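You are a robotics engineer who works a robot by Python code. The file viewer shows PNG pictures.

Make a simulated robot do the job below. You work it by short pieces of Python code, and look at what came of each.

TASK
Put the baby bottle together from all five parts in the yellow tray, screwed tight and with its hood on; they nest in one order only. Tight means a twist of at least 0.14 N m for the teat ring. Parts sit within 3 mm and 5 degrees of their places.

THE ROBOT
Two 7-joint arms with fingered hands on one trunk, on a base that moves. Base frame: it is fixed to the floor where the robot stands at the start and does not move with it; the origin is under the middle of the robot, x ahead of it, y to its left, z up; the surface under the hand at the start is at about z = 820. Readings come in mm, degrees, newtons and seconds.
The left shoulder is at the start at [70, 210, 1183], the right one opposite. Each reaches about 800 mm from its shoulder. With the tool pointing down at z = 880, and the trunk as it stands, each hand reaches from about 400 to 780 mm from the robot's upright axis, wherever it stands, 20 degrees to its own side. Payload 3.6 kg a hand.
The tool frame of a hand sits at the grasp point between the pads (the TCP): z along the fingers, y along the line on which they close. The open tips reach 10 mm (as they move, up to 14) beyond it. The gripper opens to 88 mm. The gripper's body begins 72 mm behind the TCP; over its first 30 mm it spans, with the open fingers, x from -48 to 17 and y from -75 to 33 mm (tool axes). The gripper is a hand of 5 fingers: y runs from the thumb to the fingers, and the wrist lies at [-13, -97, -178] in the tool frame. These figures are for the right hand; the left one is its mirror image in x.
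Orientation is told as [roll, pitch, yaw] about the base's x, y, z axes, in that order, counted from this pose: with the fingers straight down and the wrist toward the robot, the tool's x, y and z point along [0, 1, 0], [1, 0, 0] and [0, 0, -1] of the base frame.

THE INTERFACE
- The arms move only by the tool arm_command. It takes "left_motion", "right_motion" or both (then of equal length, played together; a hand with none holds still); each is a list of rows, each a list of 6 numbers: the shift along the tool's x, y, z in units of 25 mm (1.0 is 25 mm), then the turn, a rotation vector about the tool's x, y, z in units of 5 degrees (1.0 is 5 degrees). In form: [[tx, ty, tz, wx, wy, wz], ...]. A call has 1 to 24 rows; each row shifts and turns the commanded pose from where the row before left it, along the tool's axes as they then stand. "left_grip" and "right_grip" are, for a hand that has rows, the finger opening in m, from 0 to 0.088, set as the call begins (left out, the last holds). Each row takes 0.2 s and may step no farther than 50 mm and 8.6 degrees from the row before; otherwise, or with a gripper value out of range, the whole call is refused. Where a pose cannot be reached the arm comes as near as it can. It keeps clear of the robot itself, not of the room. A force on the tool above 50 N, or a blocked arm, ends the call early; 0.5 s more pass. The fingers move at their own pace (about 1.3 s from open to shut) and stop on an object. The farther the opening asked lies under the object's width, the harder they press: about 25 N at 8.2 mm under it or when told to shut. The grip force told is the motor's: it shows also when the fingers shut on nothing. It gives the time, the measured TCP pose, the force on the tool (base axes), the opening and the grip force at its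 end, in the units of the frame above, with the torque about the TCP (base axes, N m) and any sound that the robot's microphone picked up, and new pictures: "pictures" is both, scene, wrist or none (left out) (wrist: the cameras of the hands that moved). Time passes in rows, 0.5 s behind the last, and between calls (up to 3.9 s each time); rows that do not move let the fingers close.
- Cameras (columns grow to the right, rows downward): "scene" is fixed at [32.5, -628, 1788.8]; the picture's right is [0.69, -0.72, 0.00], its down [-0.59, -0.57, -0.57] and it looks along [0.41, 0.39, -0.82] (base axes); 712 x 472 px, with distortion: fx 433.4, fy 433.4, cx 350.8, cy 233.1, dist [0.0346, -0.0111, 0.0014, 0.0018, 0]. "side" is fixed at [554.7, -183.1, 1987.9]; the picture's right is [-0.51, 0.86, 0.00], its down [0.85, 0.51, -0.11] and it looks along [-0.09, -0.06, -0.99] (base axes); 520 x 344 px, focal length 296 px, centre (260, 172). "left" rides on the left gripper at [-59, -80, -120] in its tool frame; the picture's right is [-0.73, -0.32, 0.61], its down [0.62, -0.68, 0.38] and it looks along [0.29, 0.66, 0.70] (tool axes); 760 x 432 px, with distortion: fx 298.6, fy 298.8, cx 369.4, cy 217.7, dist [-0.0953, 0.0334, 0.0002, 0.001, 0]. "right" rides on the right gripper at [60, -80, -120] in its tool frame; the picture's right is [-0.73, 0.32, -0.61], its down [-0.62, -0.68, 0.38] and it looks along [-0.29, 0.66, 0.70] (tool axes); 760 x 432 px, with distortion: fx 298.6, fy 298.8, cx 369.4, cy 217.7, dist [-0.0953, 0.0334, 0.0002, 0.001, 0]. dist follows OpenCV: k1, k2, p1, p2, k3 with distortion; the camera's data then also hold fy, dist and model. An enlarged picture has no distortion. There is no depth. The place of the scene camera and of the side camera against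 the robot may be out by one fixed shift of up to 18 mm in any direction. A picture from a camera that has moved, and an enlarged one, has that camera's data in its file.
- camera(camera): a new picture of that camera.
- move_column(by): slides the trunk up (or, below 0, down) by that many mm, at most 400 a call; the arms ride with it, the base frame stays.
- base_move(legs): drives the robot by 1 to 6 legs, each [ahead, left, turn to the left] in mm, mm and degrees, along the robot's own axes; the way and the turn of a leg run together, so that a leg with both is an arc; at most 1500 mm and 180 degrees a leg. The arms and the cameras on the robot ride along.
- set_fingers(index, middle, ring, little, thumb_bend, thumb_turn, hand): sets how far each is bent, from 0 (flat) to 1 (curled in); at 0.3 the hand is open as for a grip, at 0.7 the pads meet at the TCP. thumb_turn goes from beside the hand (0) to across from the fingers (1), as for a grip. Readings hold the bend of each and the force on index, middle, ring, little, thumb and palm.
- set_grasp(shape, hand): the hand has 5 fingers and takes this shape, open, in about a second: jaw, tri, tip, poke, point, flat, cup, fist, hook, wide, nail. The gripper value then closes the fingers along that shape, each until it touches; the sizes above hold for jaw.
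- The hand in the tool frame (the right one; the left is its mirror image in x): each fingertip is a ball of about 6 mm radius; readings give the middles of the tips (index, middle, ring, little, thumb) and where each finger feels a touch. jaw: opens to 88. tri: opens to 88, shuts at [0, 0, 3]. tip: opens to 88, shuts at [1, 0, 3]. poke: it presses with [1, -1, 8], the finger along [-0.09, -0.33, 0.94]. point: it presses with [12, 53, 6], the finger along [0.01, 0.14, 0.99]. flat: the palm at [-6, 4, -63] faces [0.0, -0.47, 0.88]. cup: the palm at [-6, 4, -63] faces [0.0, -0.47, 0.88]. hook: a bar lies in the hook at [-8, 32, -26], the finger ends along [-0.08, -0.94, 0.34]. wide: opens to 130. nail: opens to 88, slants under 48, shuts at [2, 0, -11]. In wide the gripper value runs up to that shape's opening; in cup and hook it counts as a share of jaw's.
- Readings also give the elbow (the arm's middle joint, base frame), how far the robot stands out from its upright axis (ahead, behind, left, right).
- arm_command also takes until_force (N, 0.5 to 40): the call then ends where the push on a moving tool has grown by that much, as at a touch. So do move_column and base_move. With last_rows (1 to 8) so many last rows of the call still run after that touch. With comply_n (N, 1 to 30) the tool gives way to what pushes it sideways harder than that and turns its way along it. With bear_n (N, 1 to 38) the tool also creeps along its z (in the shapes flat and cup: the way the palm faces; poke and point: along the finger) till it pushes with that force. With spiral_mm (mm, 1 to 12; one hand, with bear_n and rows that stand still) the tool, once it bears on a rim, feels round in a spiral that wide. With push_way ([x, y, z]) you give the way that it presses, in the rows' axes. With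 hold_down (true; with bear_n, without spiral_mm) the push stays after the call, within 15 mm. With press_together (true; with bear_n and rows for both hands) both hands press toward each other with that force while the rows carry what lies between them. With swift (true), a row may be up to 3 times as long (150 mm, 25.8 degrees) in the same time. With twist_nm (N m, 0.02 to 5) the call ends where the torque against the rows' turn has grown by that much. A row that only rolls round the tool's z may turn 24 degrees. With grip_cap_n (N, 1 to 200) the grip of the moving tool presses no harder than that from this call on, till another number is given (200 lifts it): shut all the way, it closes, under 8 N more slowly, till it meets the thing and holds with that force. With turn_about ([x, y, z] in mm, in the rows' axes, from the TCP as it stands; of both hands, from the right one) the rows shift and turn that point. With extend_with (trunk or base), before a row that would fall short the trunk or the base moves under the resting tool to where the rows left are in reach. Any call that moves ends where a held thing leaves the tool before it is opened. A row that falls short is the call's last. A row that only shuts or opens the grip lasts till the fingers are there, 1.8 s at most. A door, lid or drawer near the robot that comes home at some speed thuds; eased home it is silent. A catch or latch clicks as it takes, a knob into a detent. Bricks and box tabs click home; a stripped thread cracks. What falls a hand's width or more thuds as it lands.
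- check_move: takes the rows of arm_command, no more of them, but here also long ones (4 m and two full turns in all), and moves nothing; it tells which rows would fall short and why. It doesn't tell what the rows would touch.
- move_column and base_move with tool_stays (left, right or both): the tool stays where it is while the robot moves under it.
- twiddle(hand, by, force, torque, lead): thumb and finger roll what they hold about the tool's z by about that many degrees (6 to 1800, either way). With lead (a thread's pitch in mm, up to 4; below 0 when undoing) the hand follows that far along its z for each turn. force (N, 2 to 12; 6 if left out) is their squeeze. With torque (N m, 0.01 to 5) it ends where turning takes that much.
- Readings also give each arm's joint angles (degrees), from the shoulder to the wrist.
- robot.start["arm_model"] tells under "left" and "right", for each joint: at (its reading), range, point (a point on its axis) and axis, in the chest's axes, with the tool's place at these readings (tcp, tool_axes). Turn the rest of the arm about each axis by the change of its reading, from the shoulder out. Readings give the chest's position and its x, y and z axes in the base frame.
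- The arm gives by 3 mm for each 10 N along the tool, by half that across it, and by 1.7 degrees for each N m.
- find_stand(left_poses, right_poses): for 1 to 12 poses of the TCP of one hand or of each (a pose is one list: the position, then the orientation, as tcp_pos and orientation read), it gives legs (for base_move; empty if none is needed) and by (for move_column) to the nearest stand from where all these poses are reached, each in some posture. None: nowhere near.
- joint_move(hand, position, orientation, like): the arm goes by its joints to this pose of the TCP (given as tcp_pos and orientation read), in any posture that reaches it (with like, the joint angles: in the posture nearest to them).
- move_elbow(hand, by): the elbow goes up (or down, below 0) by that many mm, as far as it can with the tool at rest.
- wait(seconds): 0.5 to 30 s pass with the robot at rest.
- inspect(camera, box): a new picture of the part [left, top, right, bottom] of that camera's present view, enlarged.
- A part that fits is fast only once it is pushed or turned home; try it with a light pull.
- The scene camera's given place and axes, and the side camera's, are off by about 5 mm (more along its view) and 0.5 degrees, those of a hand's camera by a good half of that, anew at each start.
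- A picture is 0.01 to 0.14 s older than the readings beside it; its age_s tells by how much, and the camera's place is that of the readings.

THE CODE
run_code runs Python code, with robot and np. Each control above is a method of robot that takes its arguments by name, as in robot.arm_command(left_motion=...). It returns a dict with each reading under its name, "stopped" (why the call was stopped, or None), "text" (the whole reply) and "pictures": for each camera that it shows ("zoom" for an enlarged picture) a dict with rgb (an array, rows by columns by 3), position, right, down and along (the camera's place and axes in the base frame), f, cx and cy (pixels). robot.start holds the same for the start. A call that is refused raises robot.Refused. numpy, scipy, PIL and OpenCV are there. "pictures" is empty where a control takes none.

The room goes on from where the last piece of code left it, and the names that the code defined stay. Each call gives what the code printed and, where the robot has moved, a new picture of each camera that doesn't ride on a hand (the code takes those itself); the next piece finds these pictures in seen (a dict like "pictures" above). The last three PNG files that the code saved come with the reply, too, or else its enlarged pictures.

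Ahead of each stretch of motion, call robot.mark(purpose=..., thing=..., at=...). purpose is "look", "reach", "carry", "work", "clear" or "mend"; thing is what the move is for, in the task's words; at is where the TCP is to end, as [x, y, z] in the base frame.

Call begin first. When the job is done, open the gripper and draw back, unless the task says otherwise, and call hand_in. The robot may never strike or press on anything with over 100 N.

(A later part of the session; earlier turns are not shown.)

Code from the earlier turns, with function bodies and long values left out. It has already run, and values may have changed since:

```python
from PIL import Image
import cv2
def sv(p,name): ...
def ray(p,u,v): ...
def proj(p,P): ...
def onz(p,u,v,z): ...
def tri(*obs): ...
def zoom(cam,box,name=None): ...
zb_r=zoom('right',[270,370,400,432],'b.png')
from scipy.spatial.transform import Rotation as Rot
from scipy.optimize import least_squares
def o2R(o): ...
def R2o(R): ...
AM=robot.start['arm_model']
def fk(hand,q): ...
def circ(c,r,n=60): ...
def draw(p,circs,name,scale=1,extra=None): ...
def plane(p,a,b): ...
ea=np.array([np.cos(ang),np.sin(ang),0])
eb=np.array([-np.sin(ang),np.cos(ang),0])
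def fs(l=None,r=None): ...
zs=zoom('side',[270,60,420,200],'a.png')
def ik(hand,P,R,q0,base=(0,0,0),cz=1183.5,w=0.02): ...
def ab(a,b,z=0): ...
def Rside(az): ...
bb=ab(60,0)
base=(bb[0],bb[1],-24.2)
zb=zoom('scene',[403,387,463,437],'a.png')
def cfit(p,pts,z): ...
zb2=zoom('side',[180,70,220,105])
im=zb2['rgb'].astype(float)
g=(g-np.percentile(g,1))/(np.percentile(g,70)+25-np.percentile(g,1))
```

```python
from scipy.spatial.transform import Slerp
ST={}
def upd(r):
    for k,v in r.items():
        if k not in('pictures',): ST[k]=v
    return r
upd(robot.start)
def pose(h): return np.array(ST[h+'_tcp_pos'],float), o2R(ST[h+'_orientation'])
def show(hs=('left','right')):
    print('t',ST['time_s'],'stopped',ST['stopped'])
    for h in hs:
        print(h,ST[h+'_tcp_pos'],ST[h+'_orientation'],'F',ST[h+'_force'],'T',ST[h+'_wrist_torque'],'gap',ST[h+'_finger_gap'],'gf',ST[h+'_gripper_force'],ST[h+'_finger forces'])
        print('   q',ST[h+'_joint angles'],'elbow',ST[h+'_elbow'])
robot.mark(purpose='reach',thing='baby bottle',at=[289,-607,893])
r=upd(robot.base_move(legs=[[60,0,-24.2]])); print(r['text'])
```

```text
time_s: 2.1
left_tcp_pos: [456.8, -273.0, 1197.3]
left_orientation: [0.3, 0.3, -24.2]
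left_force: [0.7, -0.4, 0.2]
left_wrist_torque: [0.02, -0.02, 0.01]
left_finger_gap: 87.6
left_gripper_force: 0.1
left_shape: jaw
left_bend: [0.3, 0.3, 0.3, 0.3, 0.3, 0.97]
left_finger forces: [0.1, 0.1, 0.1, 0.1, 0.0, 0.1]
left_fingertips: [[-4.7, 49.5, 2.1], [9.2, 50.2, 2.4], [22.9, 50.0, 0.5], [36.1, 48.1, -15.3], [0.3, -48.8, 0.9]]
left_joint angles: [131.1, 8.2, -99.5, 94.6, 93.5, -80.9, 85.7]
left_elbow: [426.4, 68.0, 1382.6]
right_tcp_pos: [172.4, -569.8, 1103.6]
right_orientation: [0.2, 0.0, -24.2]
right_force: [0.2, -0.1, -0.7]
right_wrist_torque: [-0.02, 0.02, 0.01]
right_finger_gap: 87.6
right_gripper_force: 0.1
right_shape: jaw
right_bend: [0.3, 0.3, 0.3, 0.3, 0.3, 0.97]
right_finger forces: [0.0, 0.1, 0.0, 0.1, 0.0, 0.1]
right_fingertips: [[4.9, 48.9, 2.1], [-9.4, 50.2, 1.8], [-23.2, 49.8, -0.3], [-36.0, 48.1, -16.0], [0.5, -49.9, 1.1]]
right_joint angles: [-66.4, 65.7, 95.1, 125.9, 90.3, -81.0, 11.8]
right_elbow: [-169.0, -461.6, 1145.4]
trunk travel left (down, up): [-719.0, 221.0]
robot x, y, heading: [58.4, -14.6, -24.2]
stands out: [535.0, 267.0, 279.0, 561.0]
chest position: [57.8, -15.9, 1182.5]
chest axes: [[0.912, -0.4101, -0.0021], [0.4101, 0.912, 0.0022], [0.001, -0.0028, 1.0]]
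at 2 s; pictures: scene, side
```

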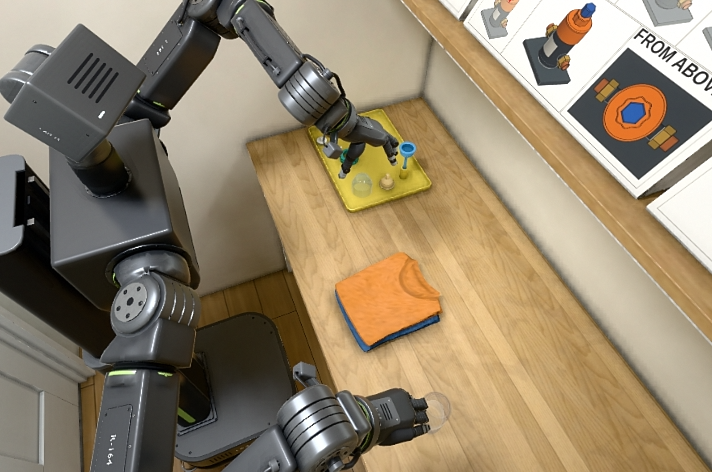

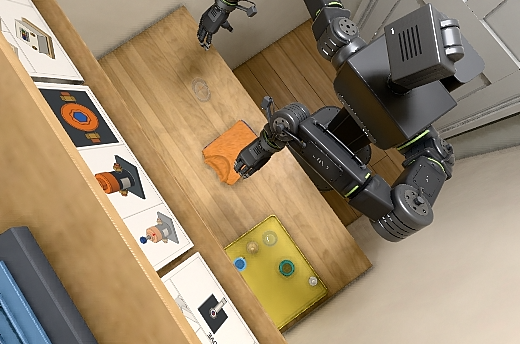

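```python
R1=robot.camera(camera='right')['pictures']['right']; L1=robot.camera(camera='left')['pictures']['left']
sv(L1,'a.png')
print(proj(R1,[[289,-607,820],[289,-607,940]]))
uv=proj(R1,[[289,-607,880]])[0]
zr1=zoom('right',[uv[0]-70,uv[1]-45,uv[0]+70,uv[1]+45])
def enh(p,lo=1,hi=99):
    im=p['rgb'].astype(float); g=im[...,2]-0.55*im[...,0]; g=(g-np.percentile(g,lo))/(np.percentile(g,hi)-np.percentile(g,lo))
    q=dict(p); q['rgb']=np.repeat((np.clip(g,0,1)*255).astype(np.uint8)[...,None],3,2); return q
draw(zr1,[([289,-607,820],29.4),([289,-607,940],24)],'b.png',1.5)
zb3=zoom('side',[180,70,225,110]); draw(enh(zb3),[([289,-607,820],29.4),([289,-607,940],24)],'c.png',2)
```

```text
[[269.72467474 249.79645707]
 [307.34709569 218.0577519 ]]
at 2 s; pictures: a.png, b.png, c.png
```

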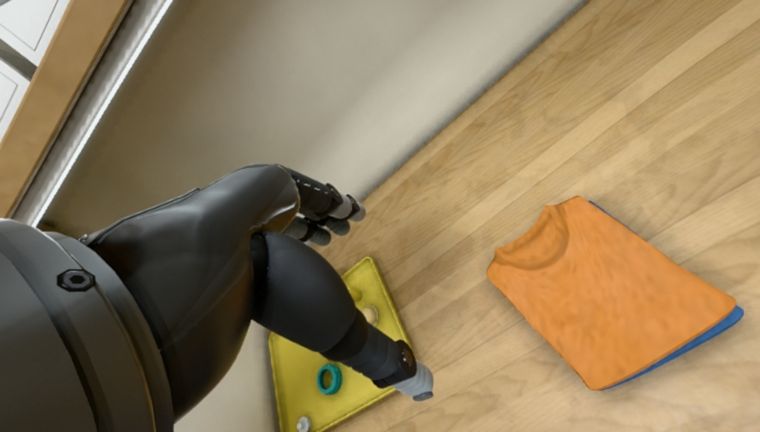

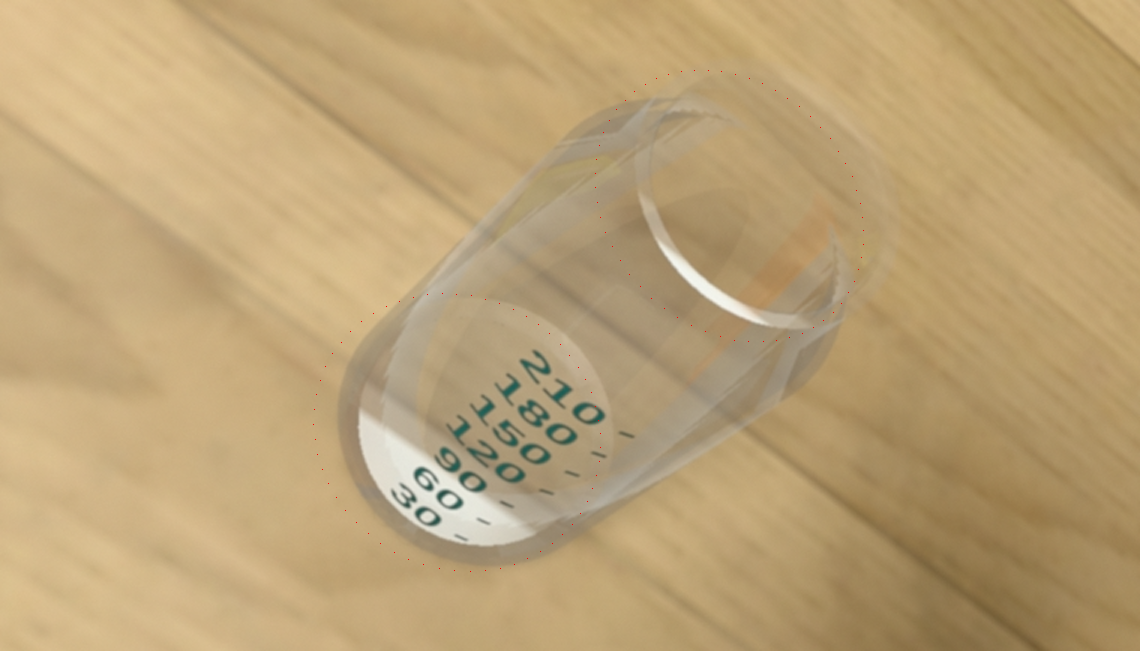

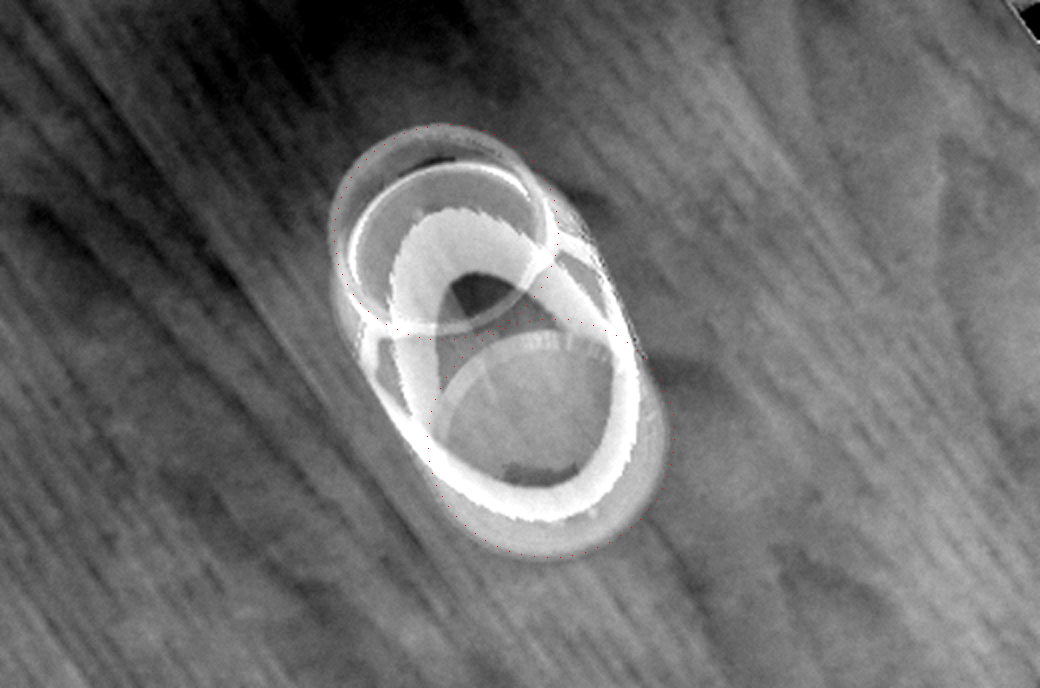

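```python
s=1.5
print('base',cfit(zr1,[(u/s,v/s) for u,v in [(337,410),(345,460),(375,510),(420,548),(480,566),(540,555),(350,360)]],820))
for z in [935,945,955]: print(z,cfit(zr1,[(u/s,v/s) for u,v in [(636,180),(655,240),(700,293),(760,323),(810,329),(870,295),(897,225),(870,145),(800,85),(735,68),(660,100)]],z))
def plan(p0,Ra,wps,n=None,v=32,w=7.0,blend=0.35,ease=True):
    """wps: list of (pos,R); returns poses along a corner-rounded path with eased speed"""
    P=[np.array(p0,float)]+[np.array(x[0],float) for x in wps]; Rs=[Ra]+[x[1] for x in wps]
    c=[max(np.linalg.norm(P[i+1]-P[i])/v,np.degrees(Rot.from_matrix(Rs[i].T@Rs[i+1]).magnitude())/w,1e-3) for i in range(len(wps))]
    T=np.r_[0,np.cumsum(c)]; sl=Slerp(T,Rot.from_matrix(np.array(Rs))); P=np.array(P)
    def lin(t): return np.array([np.interp(t,T,P[:,k]) for k in range(3)])
    def at(t):
        for i in range(1,len(T)-1):
            h=blend*min(c[i-1],c[i])
            if abs(t-T[i])<h:
                u=(t-T[i]+h)/(2*h); return (1-u)**2*lin(T[i]-h)+2*u*(1-u)*P[i]+u*u*lin(T[i]+h)
        return lin(t)
    if n is None: n=int(np.ceil(T[-1]))+(2 if ease else 0)
    wt=np.ones(n)
    if ease and n>=5: wt[0]=wt[-1]=0.33; wt[1]=wt[-2]=0.7
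    elif ease and n>=3: wt[0]=wt[-1]=0.55
    ts=np.minimum(np.cumsum(wt)/wt.sum()*T[-1],T[-1])
    return [(at(t),sl(t).as_matrix()) for t in ts]
def torows(p0,Ra,poses):
    rows=[];p=np.array(p0,float);R=Ra
    for q,Rq in poses:
        rows.append([float(x) for x in np.r_[R.T@(q-p)/25,np.degrees(Rot.from_matrix(R.T@Rq).as_rotvec())/5]]); p,R=q,Rq
    return rows
def rows_to(h,wps,**k):
    p,R=pose(h); return torows(p,R,plan(p,R,wps,**k))
def chk(h,rows):
    a=np.array(rows); print(len(rows),'rows, max step',(np.linalg.norm(a[:,:3],axis=1).max()*25).round(1),(np.linalg.norm(a[:,3:],axis=1).max()*5).round(1))
    print(robot.check_move(**{h+'_motion':rows})['text'])
def go(h,rows,grip=None,**k):
    kw={h+'_motion':rows}
    if grip is not None: kw[h+'_grip']=grip
    r=upd(robot.arm_command(**kw,**k)); show((h,)); return r
AZ=-10; Rp=Rside(AZ); B0=np.array([289,-611,893.])
pre=B0-62*Rp[:,2]
p,R=pose('right')
mid=Slerp([0,1],Rot.from_matrix([R,Rp]))(0.8).as_matrix()
rows=rows_to('right',[(pre-25*Rp[:,2]+[0,0,45],mid),(pre,Rp)])
chk('right',rows)
```

```text
base (array([ 290.9, -611.2,   29.3]), 0.17)
935 (array([ 295.2, -615.6,   23.9]), 0.3)
945 (array([ 289.3, -611. ,   23.1]), 0.29)
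955 (array([ 283.4, -606.3,   22.3]), 0.28)
19 rows, max step 15.1 6.6
every row is in reach
right fingertips at the last pose, as now bent (base frame): [[221.0, -647.0, 899.0], [221.0, -649.0, 885.0], [218.0, -648.0, 871.0], [203.0, -643.0, 858.0], [237.0, -550.0, 894.0]]
at 2 s; pictures: scene, side
```

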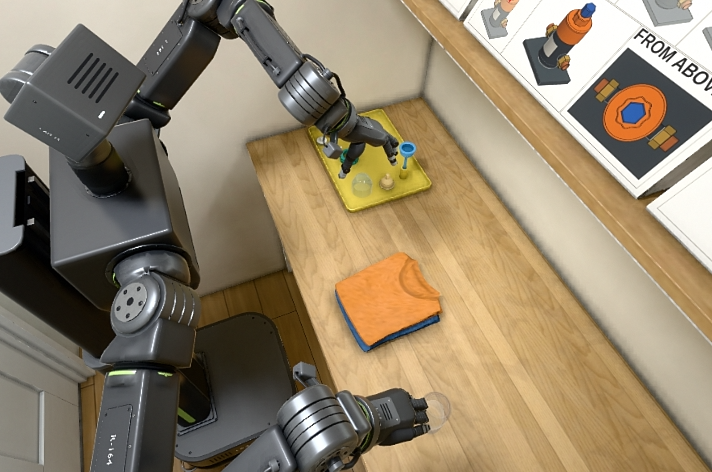

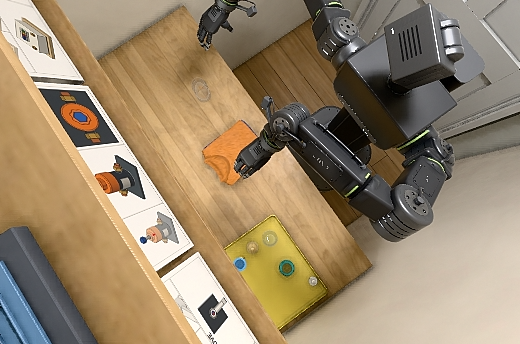

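```python
robot.mark(purpose='reach',thing='baby bottle',at=B0.tolist())
r=go('right',rows,pictures='wrist'); R2=r['pictures']['right']
draw(R2,[([289,-611,820],29.4),([289,-611,945],23.2)],'a.png',1.5)
```

```text
t 7.1 stopped None
right [227.7, -598.5, 893.4] [90.0, -0.3, -100.0] F [0.8, 0.8, -0.4] T [0.02, 0.03, 0.01] gap 87.8 gf 0.0 [0.1, 0.0, 0.1, 0.0, 0.1, 0.0]
   q [-36.7, 21.6, 24.6, 111.2, 84.2, 12.0, 37.6] elbow [-150.6, -286.1, 945.5]
at 7 s; pictures: scene, side, a.png
```

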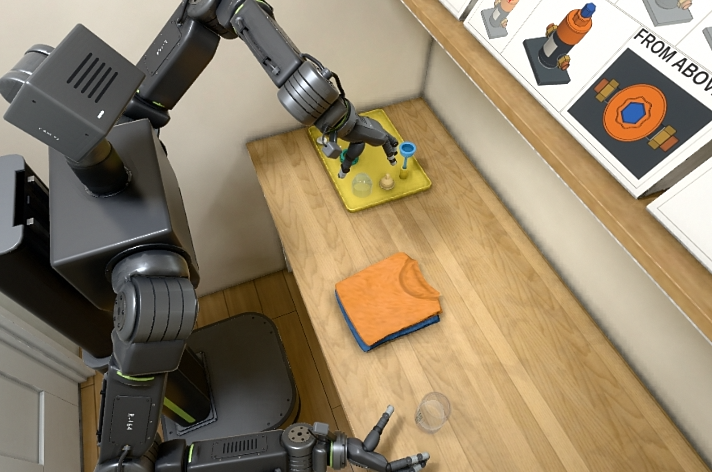

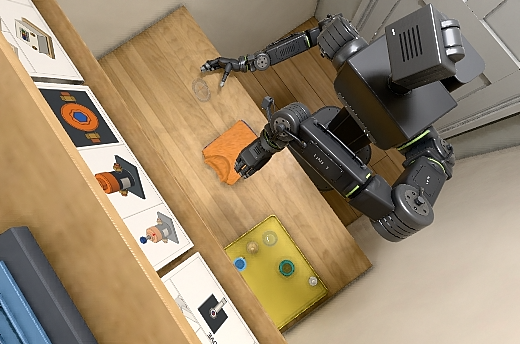

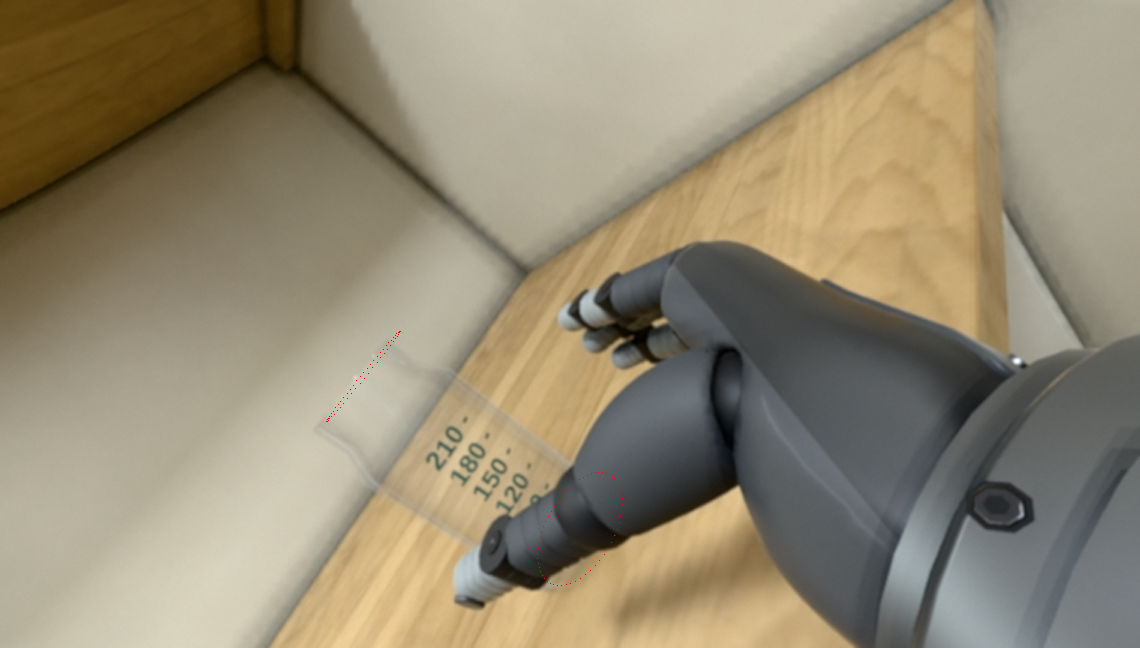

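```python
zr2=zoom('right',[190,190,410,410])
def mark_pts(p,P,name,scale=1.5,circs=()):
    im=cv2.resize(np.ascontiguousarray(p['rgb']),None,fx=scale,fy=scale,interpolation=cv2.INTER_CUBIC)
    for c in circs:
        for u,v in (proj(p,circ(c[0],c[1]))+0.5)*scale-0.5: cv2.circle(im,(int(round(u)),int(round(v))),0,(255,0,0),-1)
    if len(P):
        for u,v in (proj(p,P)+0.5)*scale-0.5: cv2.drawMarker(im,(int(round(u)),int(round(v))),(255,0,0),cv2.MARKER_CROSS,7,1)
    Image.fromarray(im).save(name)
def tips(h):
    p,R=pose(h); return p+np.array(ST[h+'_fingertips'])@R.T
mark_pts(zr2,tips('right'),'a.png',2)
zr2b=zoom('right',[360,180,450,260]); mark_pts(zr2b,tips('right'),'b.png',1)
```

```text
at 7 s; pictures: a.png, b.png
```

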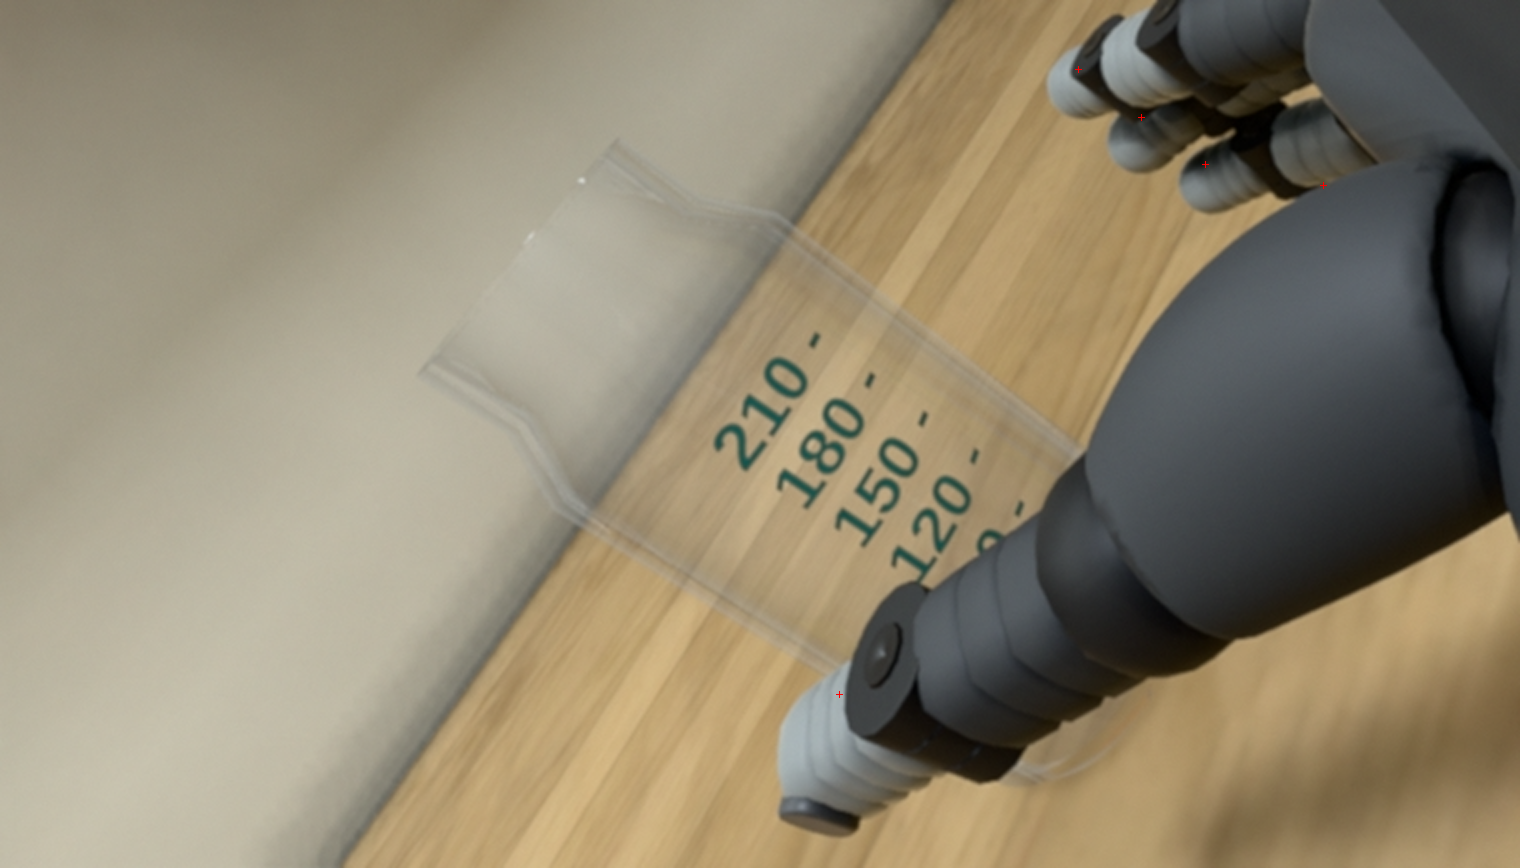

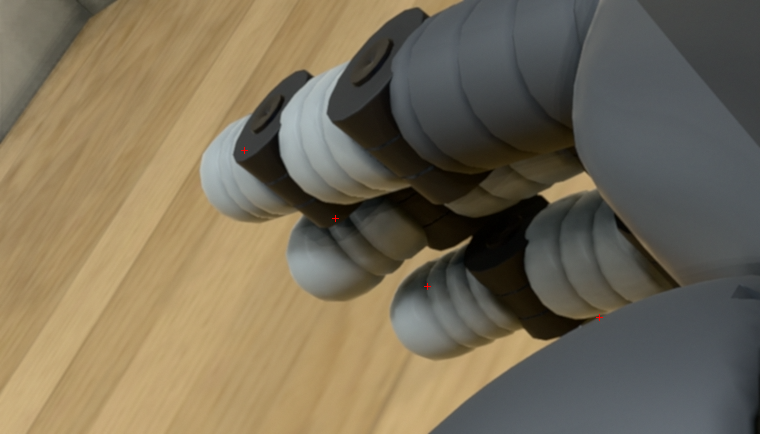

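```python
def corr(p,d):
    """camera corrected by shift d[:3] (mm) and turn d[3:] (deg), both in the camera's own axes"""
    C=np.stack([p['right'],p['down'],p['along']],1); U,_,Vt=np.linalg.svd(C); C=U@Vt
    q=dict(p); q['position']=np.array(p['position'])+C@np.array(d[:3]); C2=C@Rot.from_rotvec(np.radians(d[3:6])).as_matrix()
    q['right'],q['down'],q['along']=C2.T; return q
def r_circ(p,pts,c,r):
    return np.array([np.linalg.norm(onz(p,u,v,c[2])[:2]-c[:2])-r for u,v in pts])
def r_pt(p,uv,P):
    o,d=ray(p,*uv); e=np.array(P)-o; e=e-d*(e@d); return np.array([e@p['right'],e@p['down']])
def r_cyl(p,pts,c,r,ax=np.array([0,0,1.])):
    out=[]
    for u,v in pts:
        o,d=ray(p,u,v); n=np.cross(d,ax); n/=np.linalg.norm(n); out.append(abs((np.array(c)-o)@n)-r)
    return np.array(out)
T2=tips('right')
b1=[(u/1.5,v/1.5) for u,v in [(337,410),(345,460),(375,510),(420,548),(480,566),(540,555),(350,360)]]
m1=[(u/1.5,v/1.5) for u,v in [(636,180),(655,240),(700,293),(760,323),(810,329),(870,295),(897,225),(870,145),(800,85),(735,68),(660,100)]]
def f(x):
    d=x[:6]; cx,cy,zt,z0,rb,rn=x[6:]
    a=corr(zr1,d); b=corr(zr2,d); c=corr(zr2b,d)
    res=[r_circ(a,b1,np.array([cx,cy,z0]),rb)*2,r_circ(a,m1,np.array([cx,cy,zt]),rn)*2,
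         r_cyl(b,[(u/2,v/2) for u,v in [(780,214),(1080,448),(562,514),(830,672)]],[cx,cy,0],rb)*3,
         r_cyl(b,[(u/2,v/2) for u,v in [(616,139),(417,375)]],[cx,cy,0],rn)*3]
    for u,v in [(616,139),(417,375)]:
        o,dd=ray(b,u/2,v/2); t=((np.array([cx,cy])-o[:2])@dd[:2])/(dd[:2]@dd[:2]); res.append([3*((o+t*dd)[2]-zt)])
    res+= [r_pt(c,(246,174),T2[0])*.7,r_pt(c,(333,254),T2[1])*.7,r_pt(c,(435,313),T2[2])*.7,r_pt(b,(828/2,750/2),T2[4])*.3]
    res+= [d[:3]/2.5,d[3:]/0.3,[(z0-820)/3]]
    return np.concatenate([np.ravel(r) for r in res])
s=least_squares(f,np.r_[np.zeros(6),289,-611,945,820,29.4,23.2]); print(s.x.round(2),s.cost); print(s.fun.round(1))
dR=s.x[:6].copy()
b=corr(zr2,dR)
for nm,(u,v) in dict(neckbot=(690,197),shoulder=(780,214),neckbot2=(512,437),sh2=(562,514)).items():
    o,dd=ray(b,u/2,v/2); t=((s.x[6:8]-o[:2])@dd[:2])/(dd[:2]@dd[:2]); X=o+t*dd; print(nm,X[2].round(1),np.linalg.norm(X[:2]-s.x[6:8]).round(1))
```

```text
[-5.0000e-02 -3.8700e+00  2.6300e+00 -1.3000e-01  4.0000e-02 -1.0000e-01
  2.9139e+02 -6.0999e+02  9.4778e+02  8.2572e+02  2.8540e+01  2.2890e+01] 12.395555071870383
[ 0.5 -0.1 -0.9 -0.2  0.1 -0.5  0.8  0.3  0.1 -0.3 -0.6  0.3 -0.1  1.2
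  0.2 -1.4 -0.9 -0.   1.8 -1.1  1.1 -1.6 -0.4  1.1  0.3 -0.  -0.2  0.4
  0.3 -0.5 -0.4  0.3  0.1 -0.2 -0.  -1.5  1.1 -0.4  0.1 -0.3  1.9]
neckbot 932.4 22.4
shoulder 918.7 29.1
neckbot2 930.8 23.5
sh2 917.5 28.9
at 7 s; pictures: none, as the robot has not moved
```

```python
B0=np.array([291.3,-610,893.])
G=B0+4*Rp[:,2]
robot.mark(purpose='reach',thing='baby bottle',at=G.tolist())
go('right',rows_to('right',[(G,Rp)],v=18))
r=go('right',[[0]*6],grip=0.046,pictures='wrist'); R3=r['pictures']['right']; print(ST['right_fingertips'],ST['right_bend'])
print(r['text'])
mark_pts(corr(R3,dR),tips('right'),'a.png',1.5,[([291.3,-610,947.5],23),([291.3,-610,918],29)])
```

```text
t 8.7 stopped None
right [294.1, -611.8, 893.1] [89.7, 0.2, -100.0] F [0.7, 1.0, -0.6] T [0.0, 0.0, -0.01] gap 87.8 gf 0.1 [0.0, 0.0, 0.1, 0.0, 0.0, 0.1]
   q [-25.4, 25.6, 16.0, 106.7, 108.6, 16.6, 11.5] elbow [-105.5, -323.8, 924.6]
t 10.1 stopped None
right [294.1, -611.6, 893.2] [89.6, 0.1, -100.0] F [0.7, -0.4, 1.1] T [-0.03, -0.03, 0.0] gap 47.0 gf 11.1 [10.3, 5.5, 2.3, 0.9, 19.1, 0.1]
   q [-25.4, 25.6, 16.0, 106.7, 108.5, 16.6, 11.4] elbow [-107.6, -321.4, 924.5]
[[4.2, 32.2, 3.2], [-9.1, 31.5, 2.8], [-23.2, 32.3, 0.3], [-35.1, 31.2, -9.9], [1.5, -31.8, 3.1]] [0.47, 0.47, 0.47, 0.49, 0.52, 0.99]
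time_s: 10.1
left_tcp_pos: [455.9, -272.5, 1197.6]
left_orientation: [0.2, 0.2, -24.2]
left_force: [0.3, -0.2, 0.2]
left_mean force: [-0.01, 0.16, -0.02]
left_wrist_torque: [-0.05, 0.04, -0.01]
left_finger_gap: 87.6
left_gripper_force: 0.0
left_shape: jaw
left_bend: [0.3, 0.3, 0.3, 0.3, 0.3, 0.97]
left_finger forces: [0.0, 0.0, 0.0, 0.0, 0.0, 0.0]
left_fingertips: [[-4.7, 49.5, 2.1], [9.2, 50.2, 2.4], [22.9, 50.0, 0.5], [36.1, 48.1, -15.3], [0.3, -48.8, 0.9]]
left_joint angles: [131.2, 8.1, -99.5, 94.5, 93.5, -80.9, 85.8]
left_elbow: [428.6, 69.8, 1382.1]
right_tcp_pos: [294.1, -611.6, 893.2]
right_orientation: [89.6, 0.1, -100.0]
right_force: [0.7, -0.4, 1.1]
right_mean force: [-0.12, -0.16, 0.22]
right_wrist_torque: [-0.03, -0.03, 0.0]
right_finger_gap: 47.0
right_gripper_force: 11.1
right_shape: jaw
right_bend: [0.47, 0.47, 0.47, 0.49, 0.52, 0.99]
right_finger forces: [10.3, 5.5, 2.3, 0.9, 19.1, 0.1]
right_fingertips: [[4.2, 32.2, 3.2], [-9.1, 31.5, 2.8], [-23.2, 32.3, 0.3], [-35.1, 31.2, -9.9], [1.5, -31.8, 3.1]]
right_touch: [[5.6, 27.9, 3.1], [-9.8, 27.5, 3.5], [-22.3, 27.6, 0.7], [-35.7, 26.2, -9.0], [1.3, -27.6, 2.6]]
right_joint angles: [-25.4, 25.6, 16.0, 106.7, 108.5, 16.6, 11.4]
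right_elbow: [-107.6, -321.4, 924.5]
right joints allow a turn about the tool's z of: [40.0, 0.0]
trunk travel left (down, up): [-719.0, 221.0]
robot x, y, heading: [58.4, -14.7, -24.2]
stands out: [535.0, 267.0, 279.0, 512.0]
chest position: [58.5, -14.7, 1183.1]
chest axes: [[0.9121, -0.4101, -0.0017], [0.4101, 0.9121, 0.0013], [0.001, -0.0019, 1.0]]
at 10 s; pictures: scene, side, a.png
```

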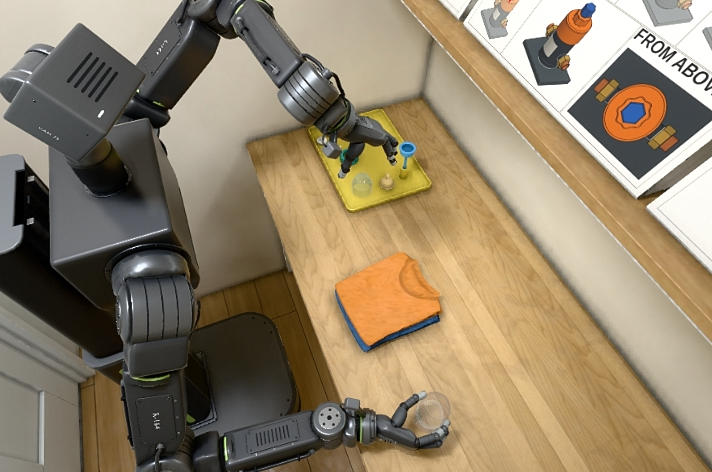

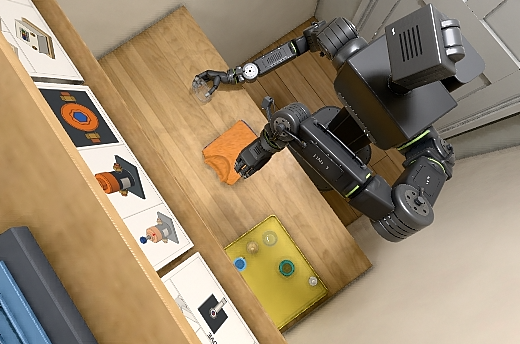

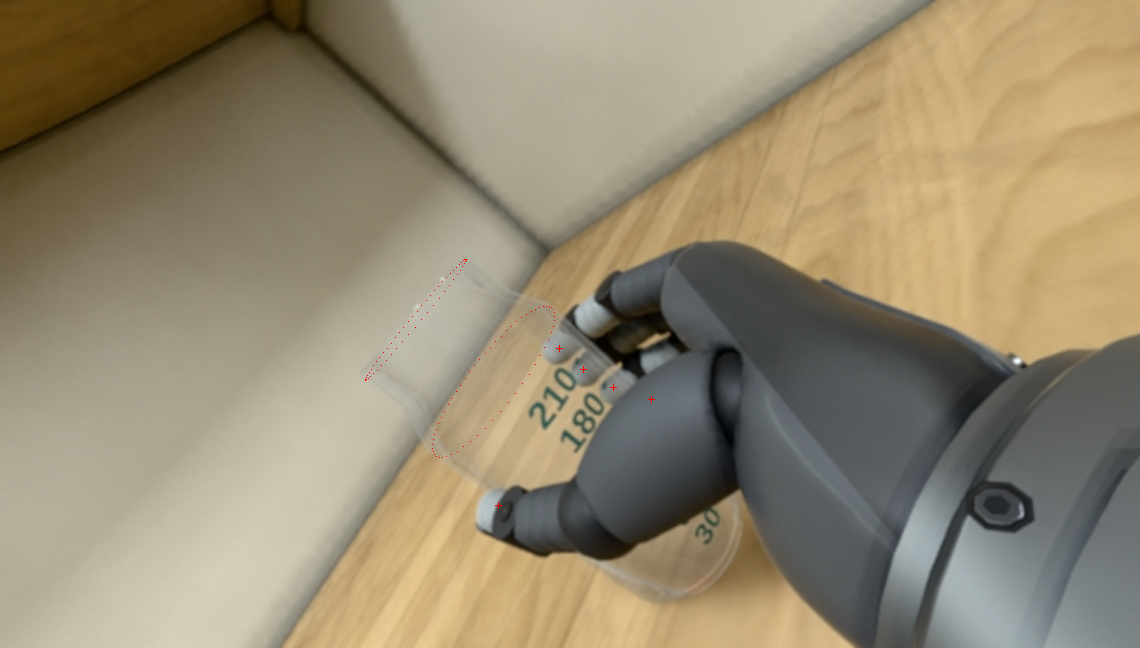

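```python
AZ2=38; Rq=Rside(AZ2); SP=ab(495,45,893)
p,R=pose('right')
Gq=SP+5*Rq[:,2]
sl=Slerp([0,1],Rot.from_matrix([R,Rq]))
up=np.array([0,0,1.])
wps=[(p+up*68,sl(0.03).as_matrix()),(Gq+up*68,sl(0.98).as_matrix()),(Gq+up*6,Rq)]
poses=plan(p,R,wps,v=32,blend=0.7)
rows=torows(p,R,poses); chk('right',rows)
for q,Rr in poses: print((q@ea).round(),(q@eb).round(),q[2].round(), 'wrist',((q+Rr@[-13,-97,-178])@ea).round(),((q+Rr@[-13,-97,-178])@eb).round())
```

```text
22 rows, max step 30.8 2.9
every row is in reach
right fingertips at the last pose, as now bent (base frame): [[496.0, -182.0, 904.0], [497.0, -182.0, 890.0], [494.0, -183.0, 876.0], [486.0, -189.0, 864.0], [457.0, -131.0, 900.0]]
519.0 -437.0 903.0 wrist 322.0 -388.0
519.0 -437.0 924.0 wrist 322.0 -389.0
519.0 -428.0 946.0 wrist 321.0 -382.0
518.0 -409.0 959.0 wrist 318.0 -372.0
516.0 -381.0 961.0 wrist 316.0 -354.0
515.0 -351.0 961.0 wrist 313.0 -334.0
514.0 -320.0 961.0 wrist 311.0 -313.0
512.0 -289.0 961.0 wrist 310.0 -292.0
511.0 -258.0 961.0 wrist 309.0 -272.0
510.0 -228.0 961.0 wrist 308.0 -251.0
508.0 -197.0 961.0 wrist 308.0 -231.0
507.0 -166.0 961.0 wrist 309.0 -210.0
506.0 -135.0 961.0 wrist 310.0 -189.0
504.0 -105.0 961.0 wrist 312.0 -168.0
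503.0 -74.0 961.0 wrist 314.0 -147.0
501.0 -43.0 961.0 wrist 316.0 -126.0
500.0 -13.0 961.0 wrist 319.0 -104.0
499.0 17.0 960.0 wrist 323.0 -83.0
498.0 38.0 950.0 wrist 327.0 -71.0
497.0 48.0 930.0 wrist 328.0 -62.0
497.0 49.0 909.0 wrist 328.0 -62.0
497.0 49.0 899.0 wrist 329.0 -63.0
at 10 s; pictures: scene, side
```

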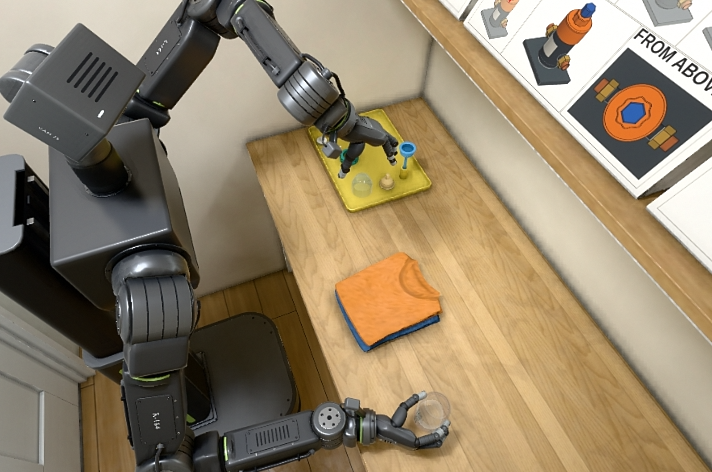

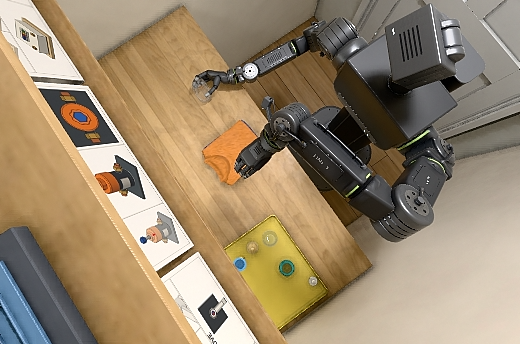

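```python
zr3=zoom('right',[220,150,500,410])
robot.mark(purpose='carry',thing='baby bottle',at=Gq.tolist())
r=go('right',rows,pictures='wrist'); R4=r['pictures']['right']; print(ST['right_fingertips'],ST.get('right_touch'))
zr4=zoom('right',[220,150,500,410])
sv(zr3,'a.png'); sv(zr4,'b.png')
```

```text
t 15.1 stopped None
right [474.5, -158.5, 899.3] [90.2, -0.3, -52.1] F [-0.4, -0.3, -0.3] T [0.03, -0.01, 0.02] gap 49.9 gf 12.4 [6.8, 3.5, 1.9, 1.0, 13.3, 0.1]
   q [-7.7, 14.5, -40.1, 112.0, 115.0, 18.5, -20.3] elbow [-4.4, -278.1, 879.4]
[[5.5, 31.1, 3.3], [-8.8, 31.2, 2.6], [-22.5, 30.9, 0.5], [-36.3, 29.8, -10.3], [-0.1, -32.7, 3.2]] [[4.5, 27.8, 2.9], [-9.1, 27.6, 2.6], [-22.8, 26.1, -0.1], [-35.9, 27.0, -9.1], [-0.6, -29.5, 2.0]]
at 15 s; pictures: scene, side, a.png, b.png
```

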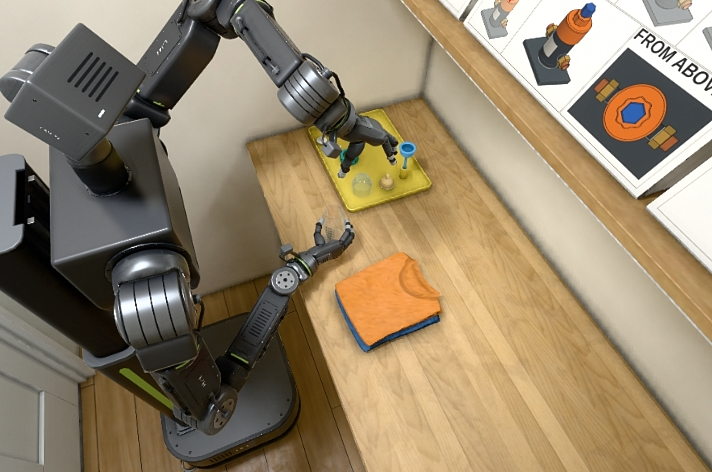

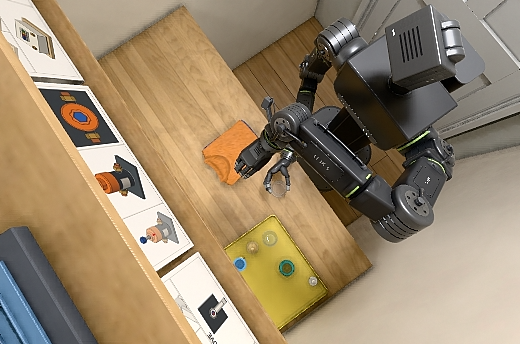

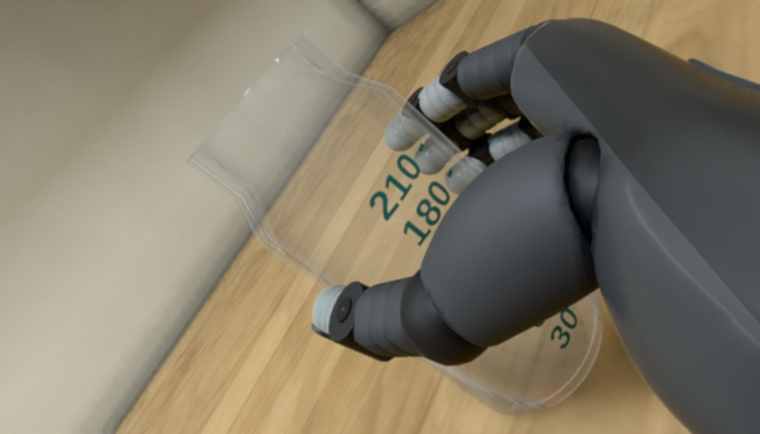

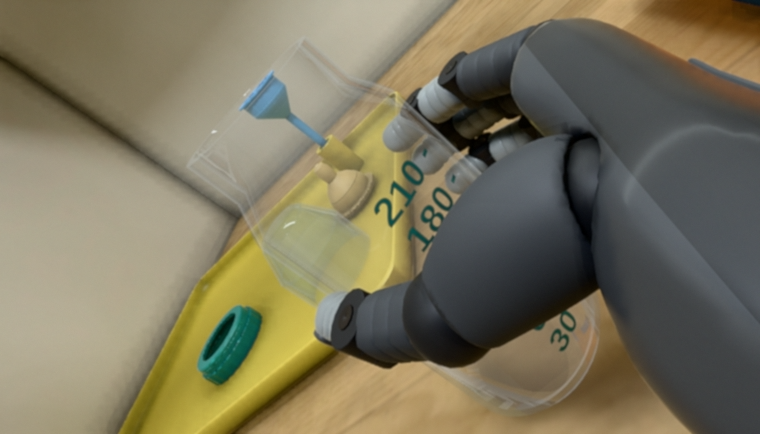

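```python
za=zoom('right',[225,160,375,310]); Image.fromarray(za['rgb']).resize((1520,864),Image.BICUBIC).save('a.png')
zs=zoom('scene',[305,205,365,255],'b.png')
zd=zoom('side',[258,165,298,205]); Image.fromarray(zd['rgb']).resize((1040,688),Image.BICUBIC).save('c.png')
```

```text
at 15 s; pictures: a.png, b.png, c.png
```

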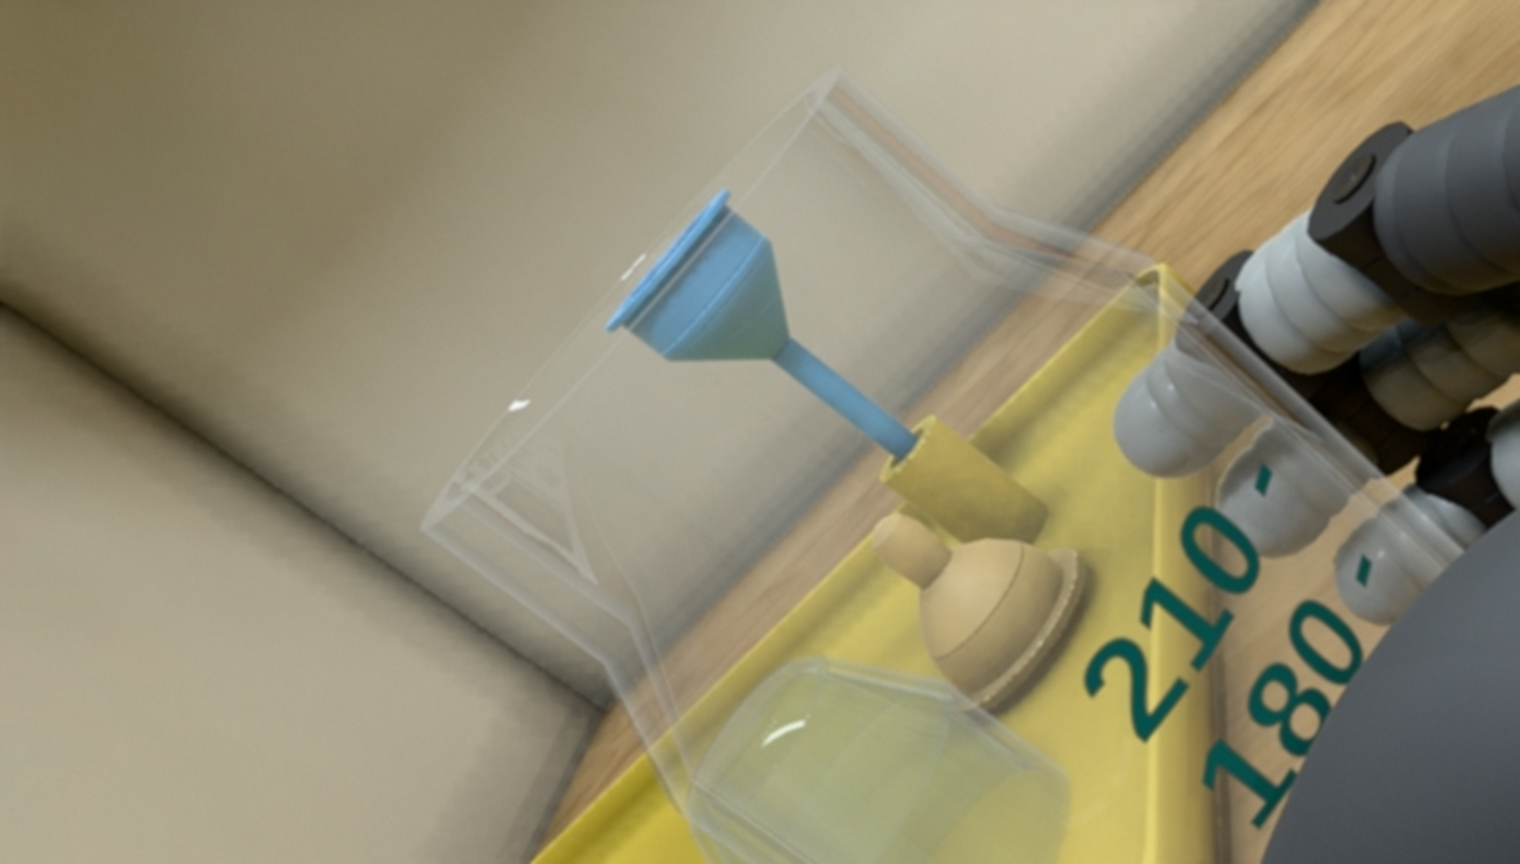

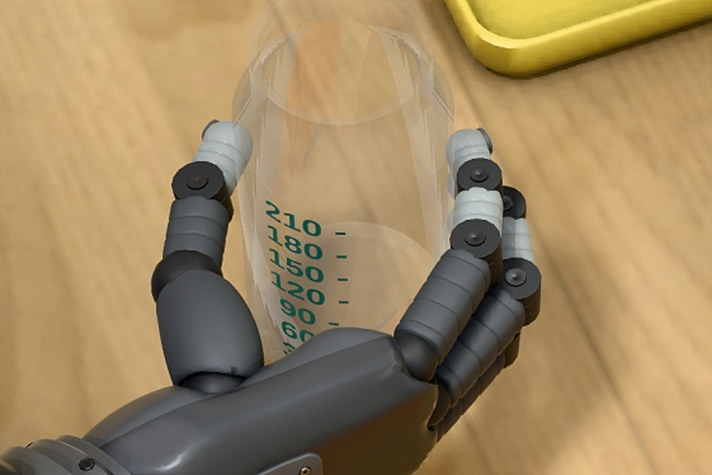

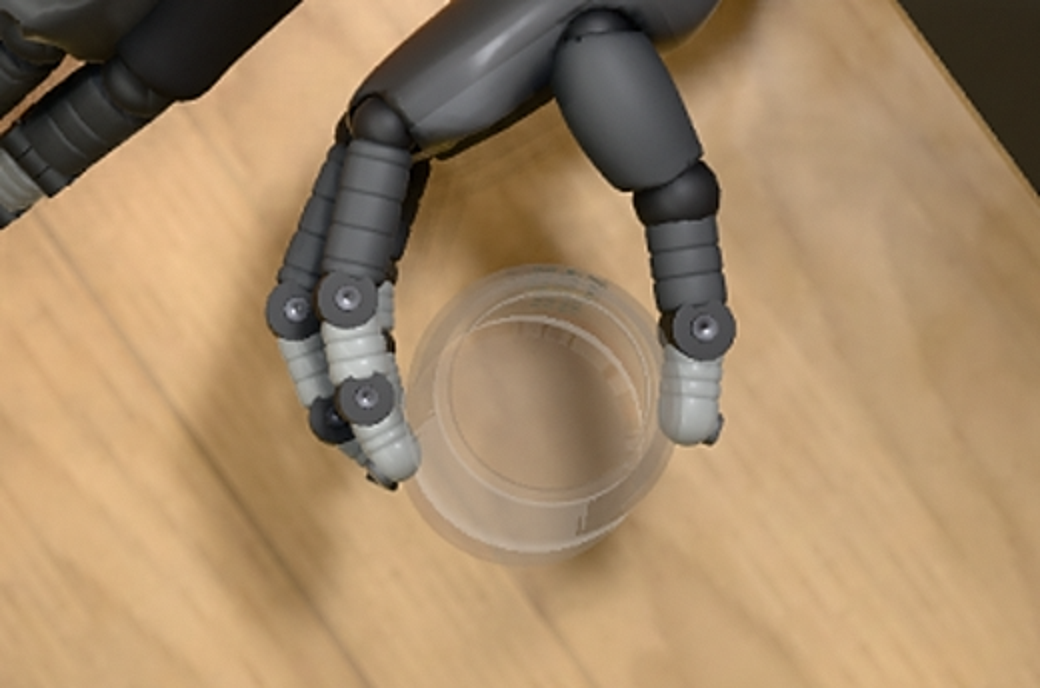

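```python
def r_circ3(p,pts,c,ax,r):
    # distance of rays to a 3D circle
    ax=ax/np.linalg.norm(ax); e1=np.cross(ax,[1,0,0]); e1/=np.linalg.norm(e1); e2=np.cross(ax,e1)
    t=np.linspace(0,2*np.pi,1440,endpoint=False); C=c+r*(np.outer(np.cos(t),e1)+np.outer(np.sin(t),e2))
    uv=proj(p,C); sc=np.linalg.norm(c-p['position'])/p['f']; out=[]
    for q in pts:
        q=np.array(q,float); i=np.argmin(((uv-q)**2).sum(1)); a=uv[i-1]; b=uv[(i+1)%len(uv)]; tt=(b-a)/max(np.linalg.norm(b-a),1e-9)
        e=q-uv[i]; out.append((e[0]*tt[1]-e[1]*tt[0])*sc)
    return np.array(out)
def fit_bottle(pA,ends,sidesA,pB,basepts,sidesB,x0):
    def f(x):
        top=x[:3]; ax=np.array([x[3],x[4],1.]); ax/=np.linalg.norm(ax)
        res=[r_cyl(pA,ends,top,22.9,ax),r_cyl(pA,sidesA,top,28.8,ax),r_circ3(pB,basepts,top-ax*123,ax,28.8)*.5]
        if sidesB: res.append(r_cyl(pB,sidesB,top,28.8,ax))
        for u,v in ends:
            o,d=ray(pA,u,v); dp=d-ax*(d@ax); t=((top-o)@dp)/(dp@dp); res.append([(o+t*d-top)@ax])
        return np.concatenate([np.ravel(r) for r in res])
    s=least_squares(f,x0,x_scale=[1,1,1,.01,.01]); return s.x,s.fun.round(1)
A=corr(za,dR);Bc=corr(zr4,dR)
x,res=fit_bottle(A,[(419,34),(210.5,264)],[(583,133),(730,272),(342,410)],Bc,[(520,416),(560,402),(590,370),(600,335),(490,408)],[(430,365)],[470,-162,953,0,0])
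p,R=pose('right'); print('now',x.round(3),res,'top in tool',(R.T@(x[:3]-p)).round(1),'axis in tool',(R.T@np.array([x[3],x[4],1])).round(3))
A=corr(zr3,dR)
x,res=fit_bottle(A,[(295,37),(187,160)],[(397,90),(465,150),(257,238),(325,286)],A,[(520,414),(560,402),(590,370),(603,330),(490,407)],[(425,361)],[291,-610,947,0,0])
print('before',x.round(3),res,'top in tool',(Rp.T@(x[:3]-[294.1,-611.6,893.2])).round(1),'axis in tool',(Rp.T@np.array([x[3],x[4],1])).round(3))
```

```text
now [ 4.67199e+02 -1.60688e+02  9.54140e+02 -3.70000e-02 -2.40000e-02] [-0.1  0.   0.1 -0.1  0.   0.  -0.1 -0.3  0.3 -0.  -0.2 -0.2  0.2] top in tool [54.9 -2.5 -6.9] axis in tool [ 1.     0.002 -0.04 ]
before [ 2.92689e+02 -6.12024e+02  9.49278e+02  3.10000e-02 -4.40000e-02] [-1.1  0.1  0.8  0.9 -0.2 -0.2  0.2 -0.1 -0.1  0.5 -0.4  0.7 -0.2 -0.1] top in tool [56.1  0.7 -1.3] axis in tool [1.    0.038 0.039]
at 15 s; pictures: none, as the robot has not moved
```

```python
p,R=pose('right')
axb=np.array([-0.037,-0.024,1]);axb/=np.linalg.norm(axb)
Rc=Rot.from_rotvec(np.cross(axb,up)).as_matrix()@R
poses=[(p-up*1.5,Slerp([0,1],Rot.from_matrix([R,Rc]))(0.5).as_matrix()),(p-up*3,Rc)]+[(p-up*(3+1.5*i),Rc) for i in range(1,7)]
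robot.mark(purpose='carry',thing='baby bottle',at=(p-up*7).tolist())
r=go('right',torows(p,R,poses),until_force=3.5); print(r['text'][:400]); print(ST['right_fingertips'],ST.get('right_touch'))
r=upd(robot.wait(seconds=0.5)); print(r['right_mean force'] if 'right_mean force' in r else r['right_force'])
za=zoom('right',[225,160,375,310]); Image.fromarray(za['rgb']).resize((1520,864),Image.BICUBIC).save('a.png')
zr5=zoom('right',[220,150,500,410],'b.png')
```

```text
t 17.0 stopped stopped in row 7 (right hand): the force on the tool changed by as much as was asked; the commanded pose now lies on the row's line, as far along as the tool got
right [474.5, -156.2, 894.2] [87.7, 0.0, -52.2] F [-0.1, -0.2, 0.6] T [-0.02, -0.04, 0.01] gap 50.1 gf 12.5 [6.9, 3.6, 1.6, 0.9, 12.7, 0.0]
   q [-5.6, 16.7, -42.8, 112.5, 120.1, 22.4, -24.1] elbow [-2.7, -293.8, 887.3]
time_s: 17.0
left_tcp_pos: [456.8, -271.3, 1197.7]
left_orientation: [0.2, 0.2, -24.2]
left_force: [0.4, -0.2, -0.1]
left_wrist_torque: [0.0, 0.01, -0.02]
left_finger_gap: 87.6
left_gripper_force: 0.1
left_shape: jaw
left_bend: [0.3, 0.3, 0.3, 0.3, 0.3, 0.97]
left_finger forces: [0.0, 0.1, 0.0, 0.1, 0.0, 0.0]
left_fingertips: [[-4.7, 49.5, 2.1], [9.2, 50.2, 2.4], [22.9, 50.0, 0.5], [36.1, 48.1, -1
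[[5.5, 31.1, 3.3], [-8.8, 31.2, 2.6], [-22.5, 30.9, 0.5], [-36.3, 29.8, -10.3], [0.8, -33.0, 3.7]] [[5.8, 27.9, 4.5], [-8.4, 27.5, 2.8], [-23.0, 26.6, -0.5], [-36.1, 26.7, -8.5], [0.3, -28.0, 1.3]]
[0.0, -0.08, 1.52]
at 18 s; pictures: scene, side, a.png, b.png
```

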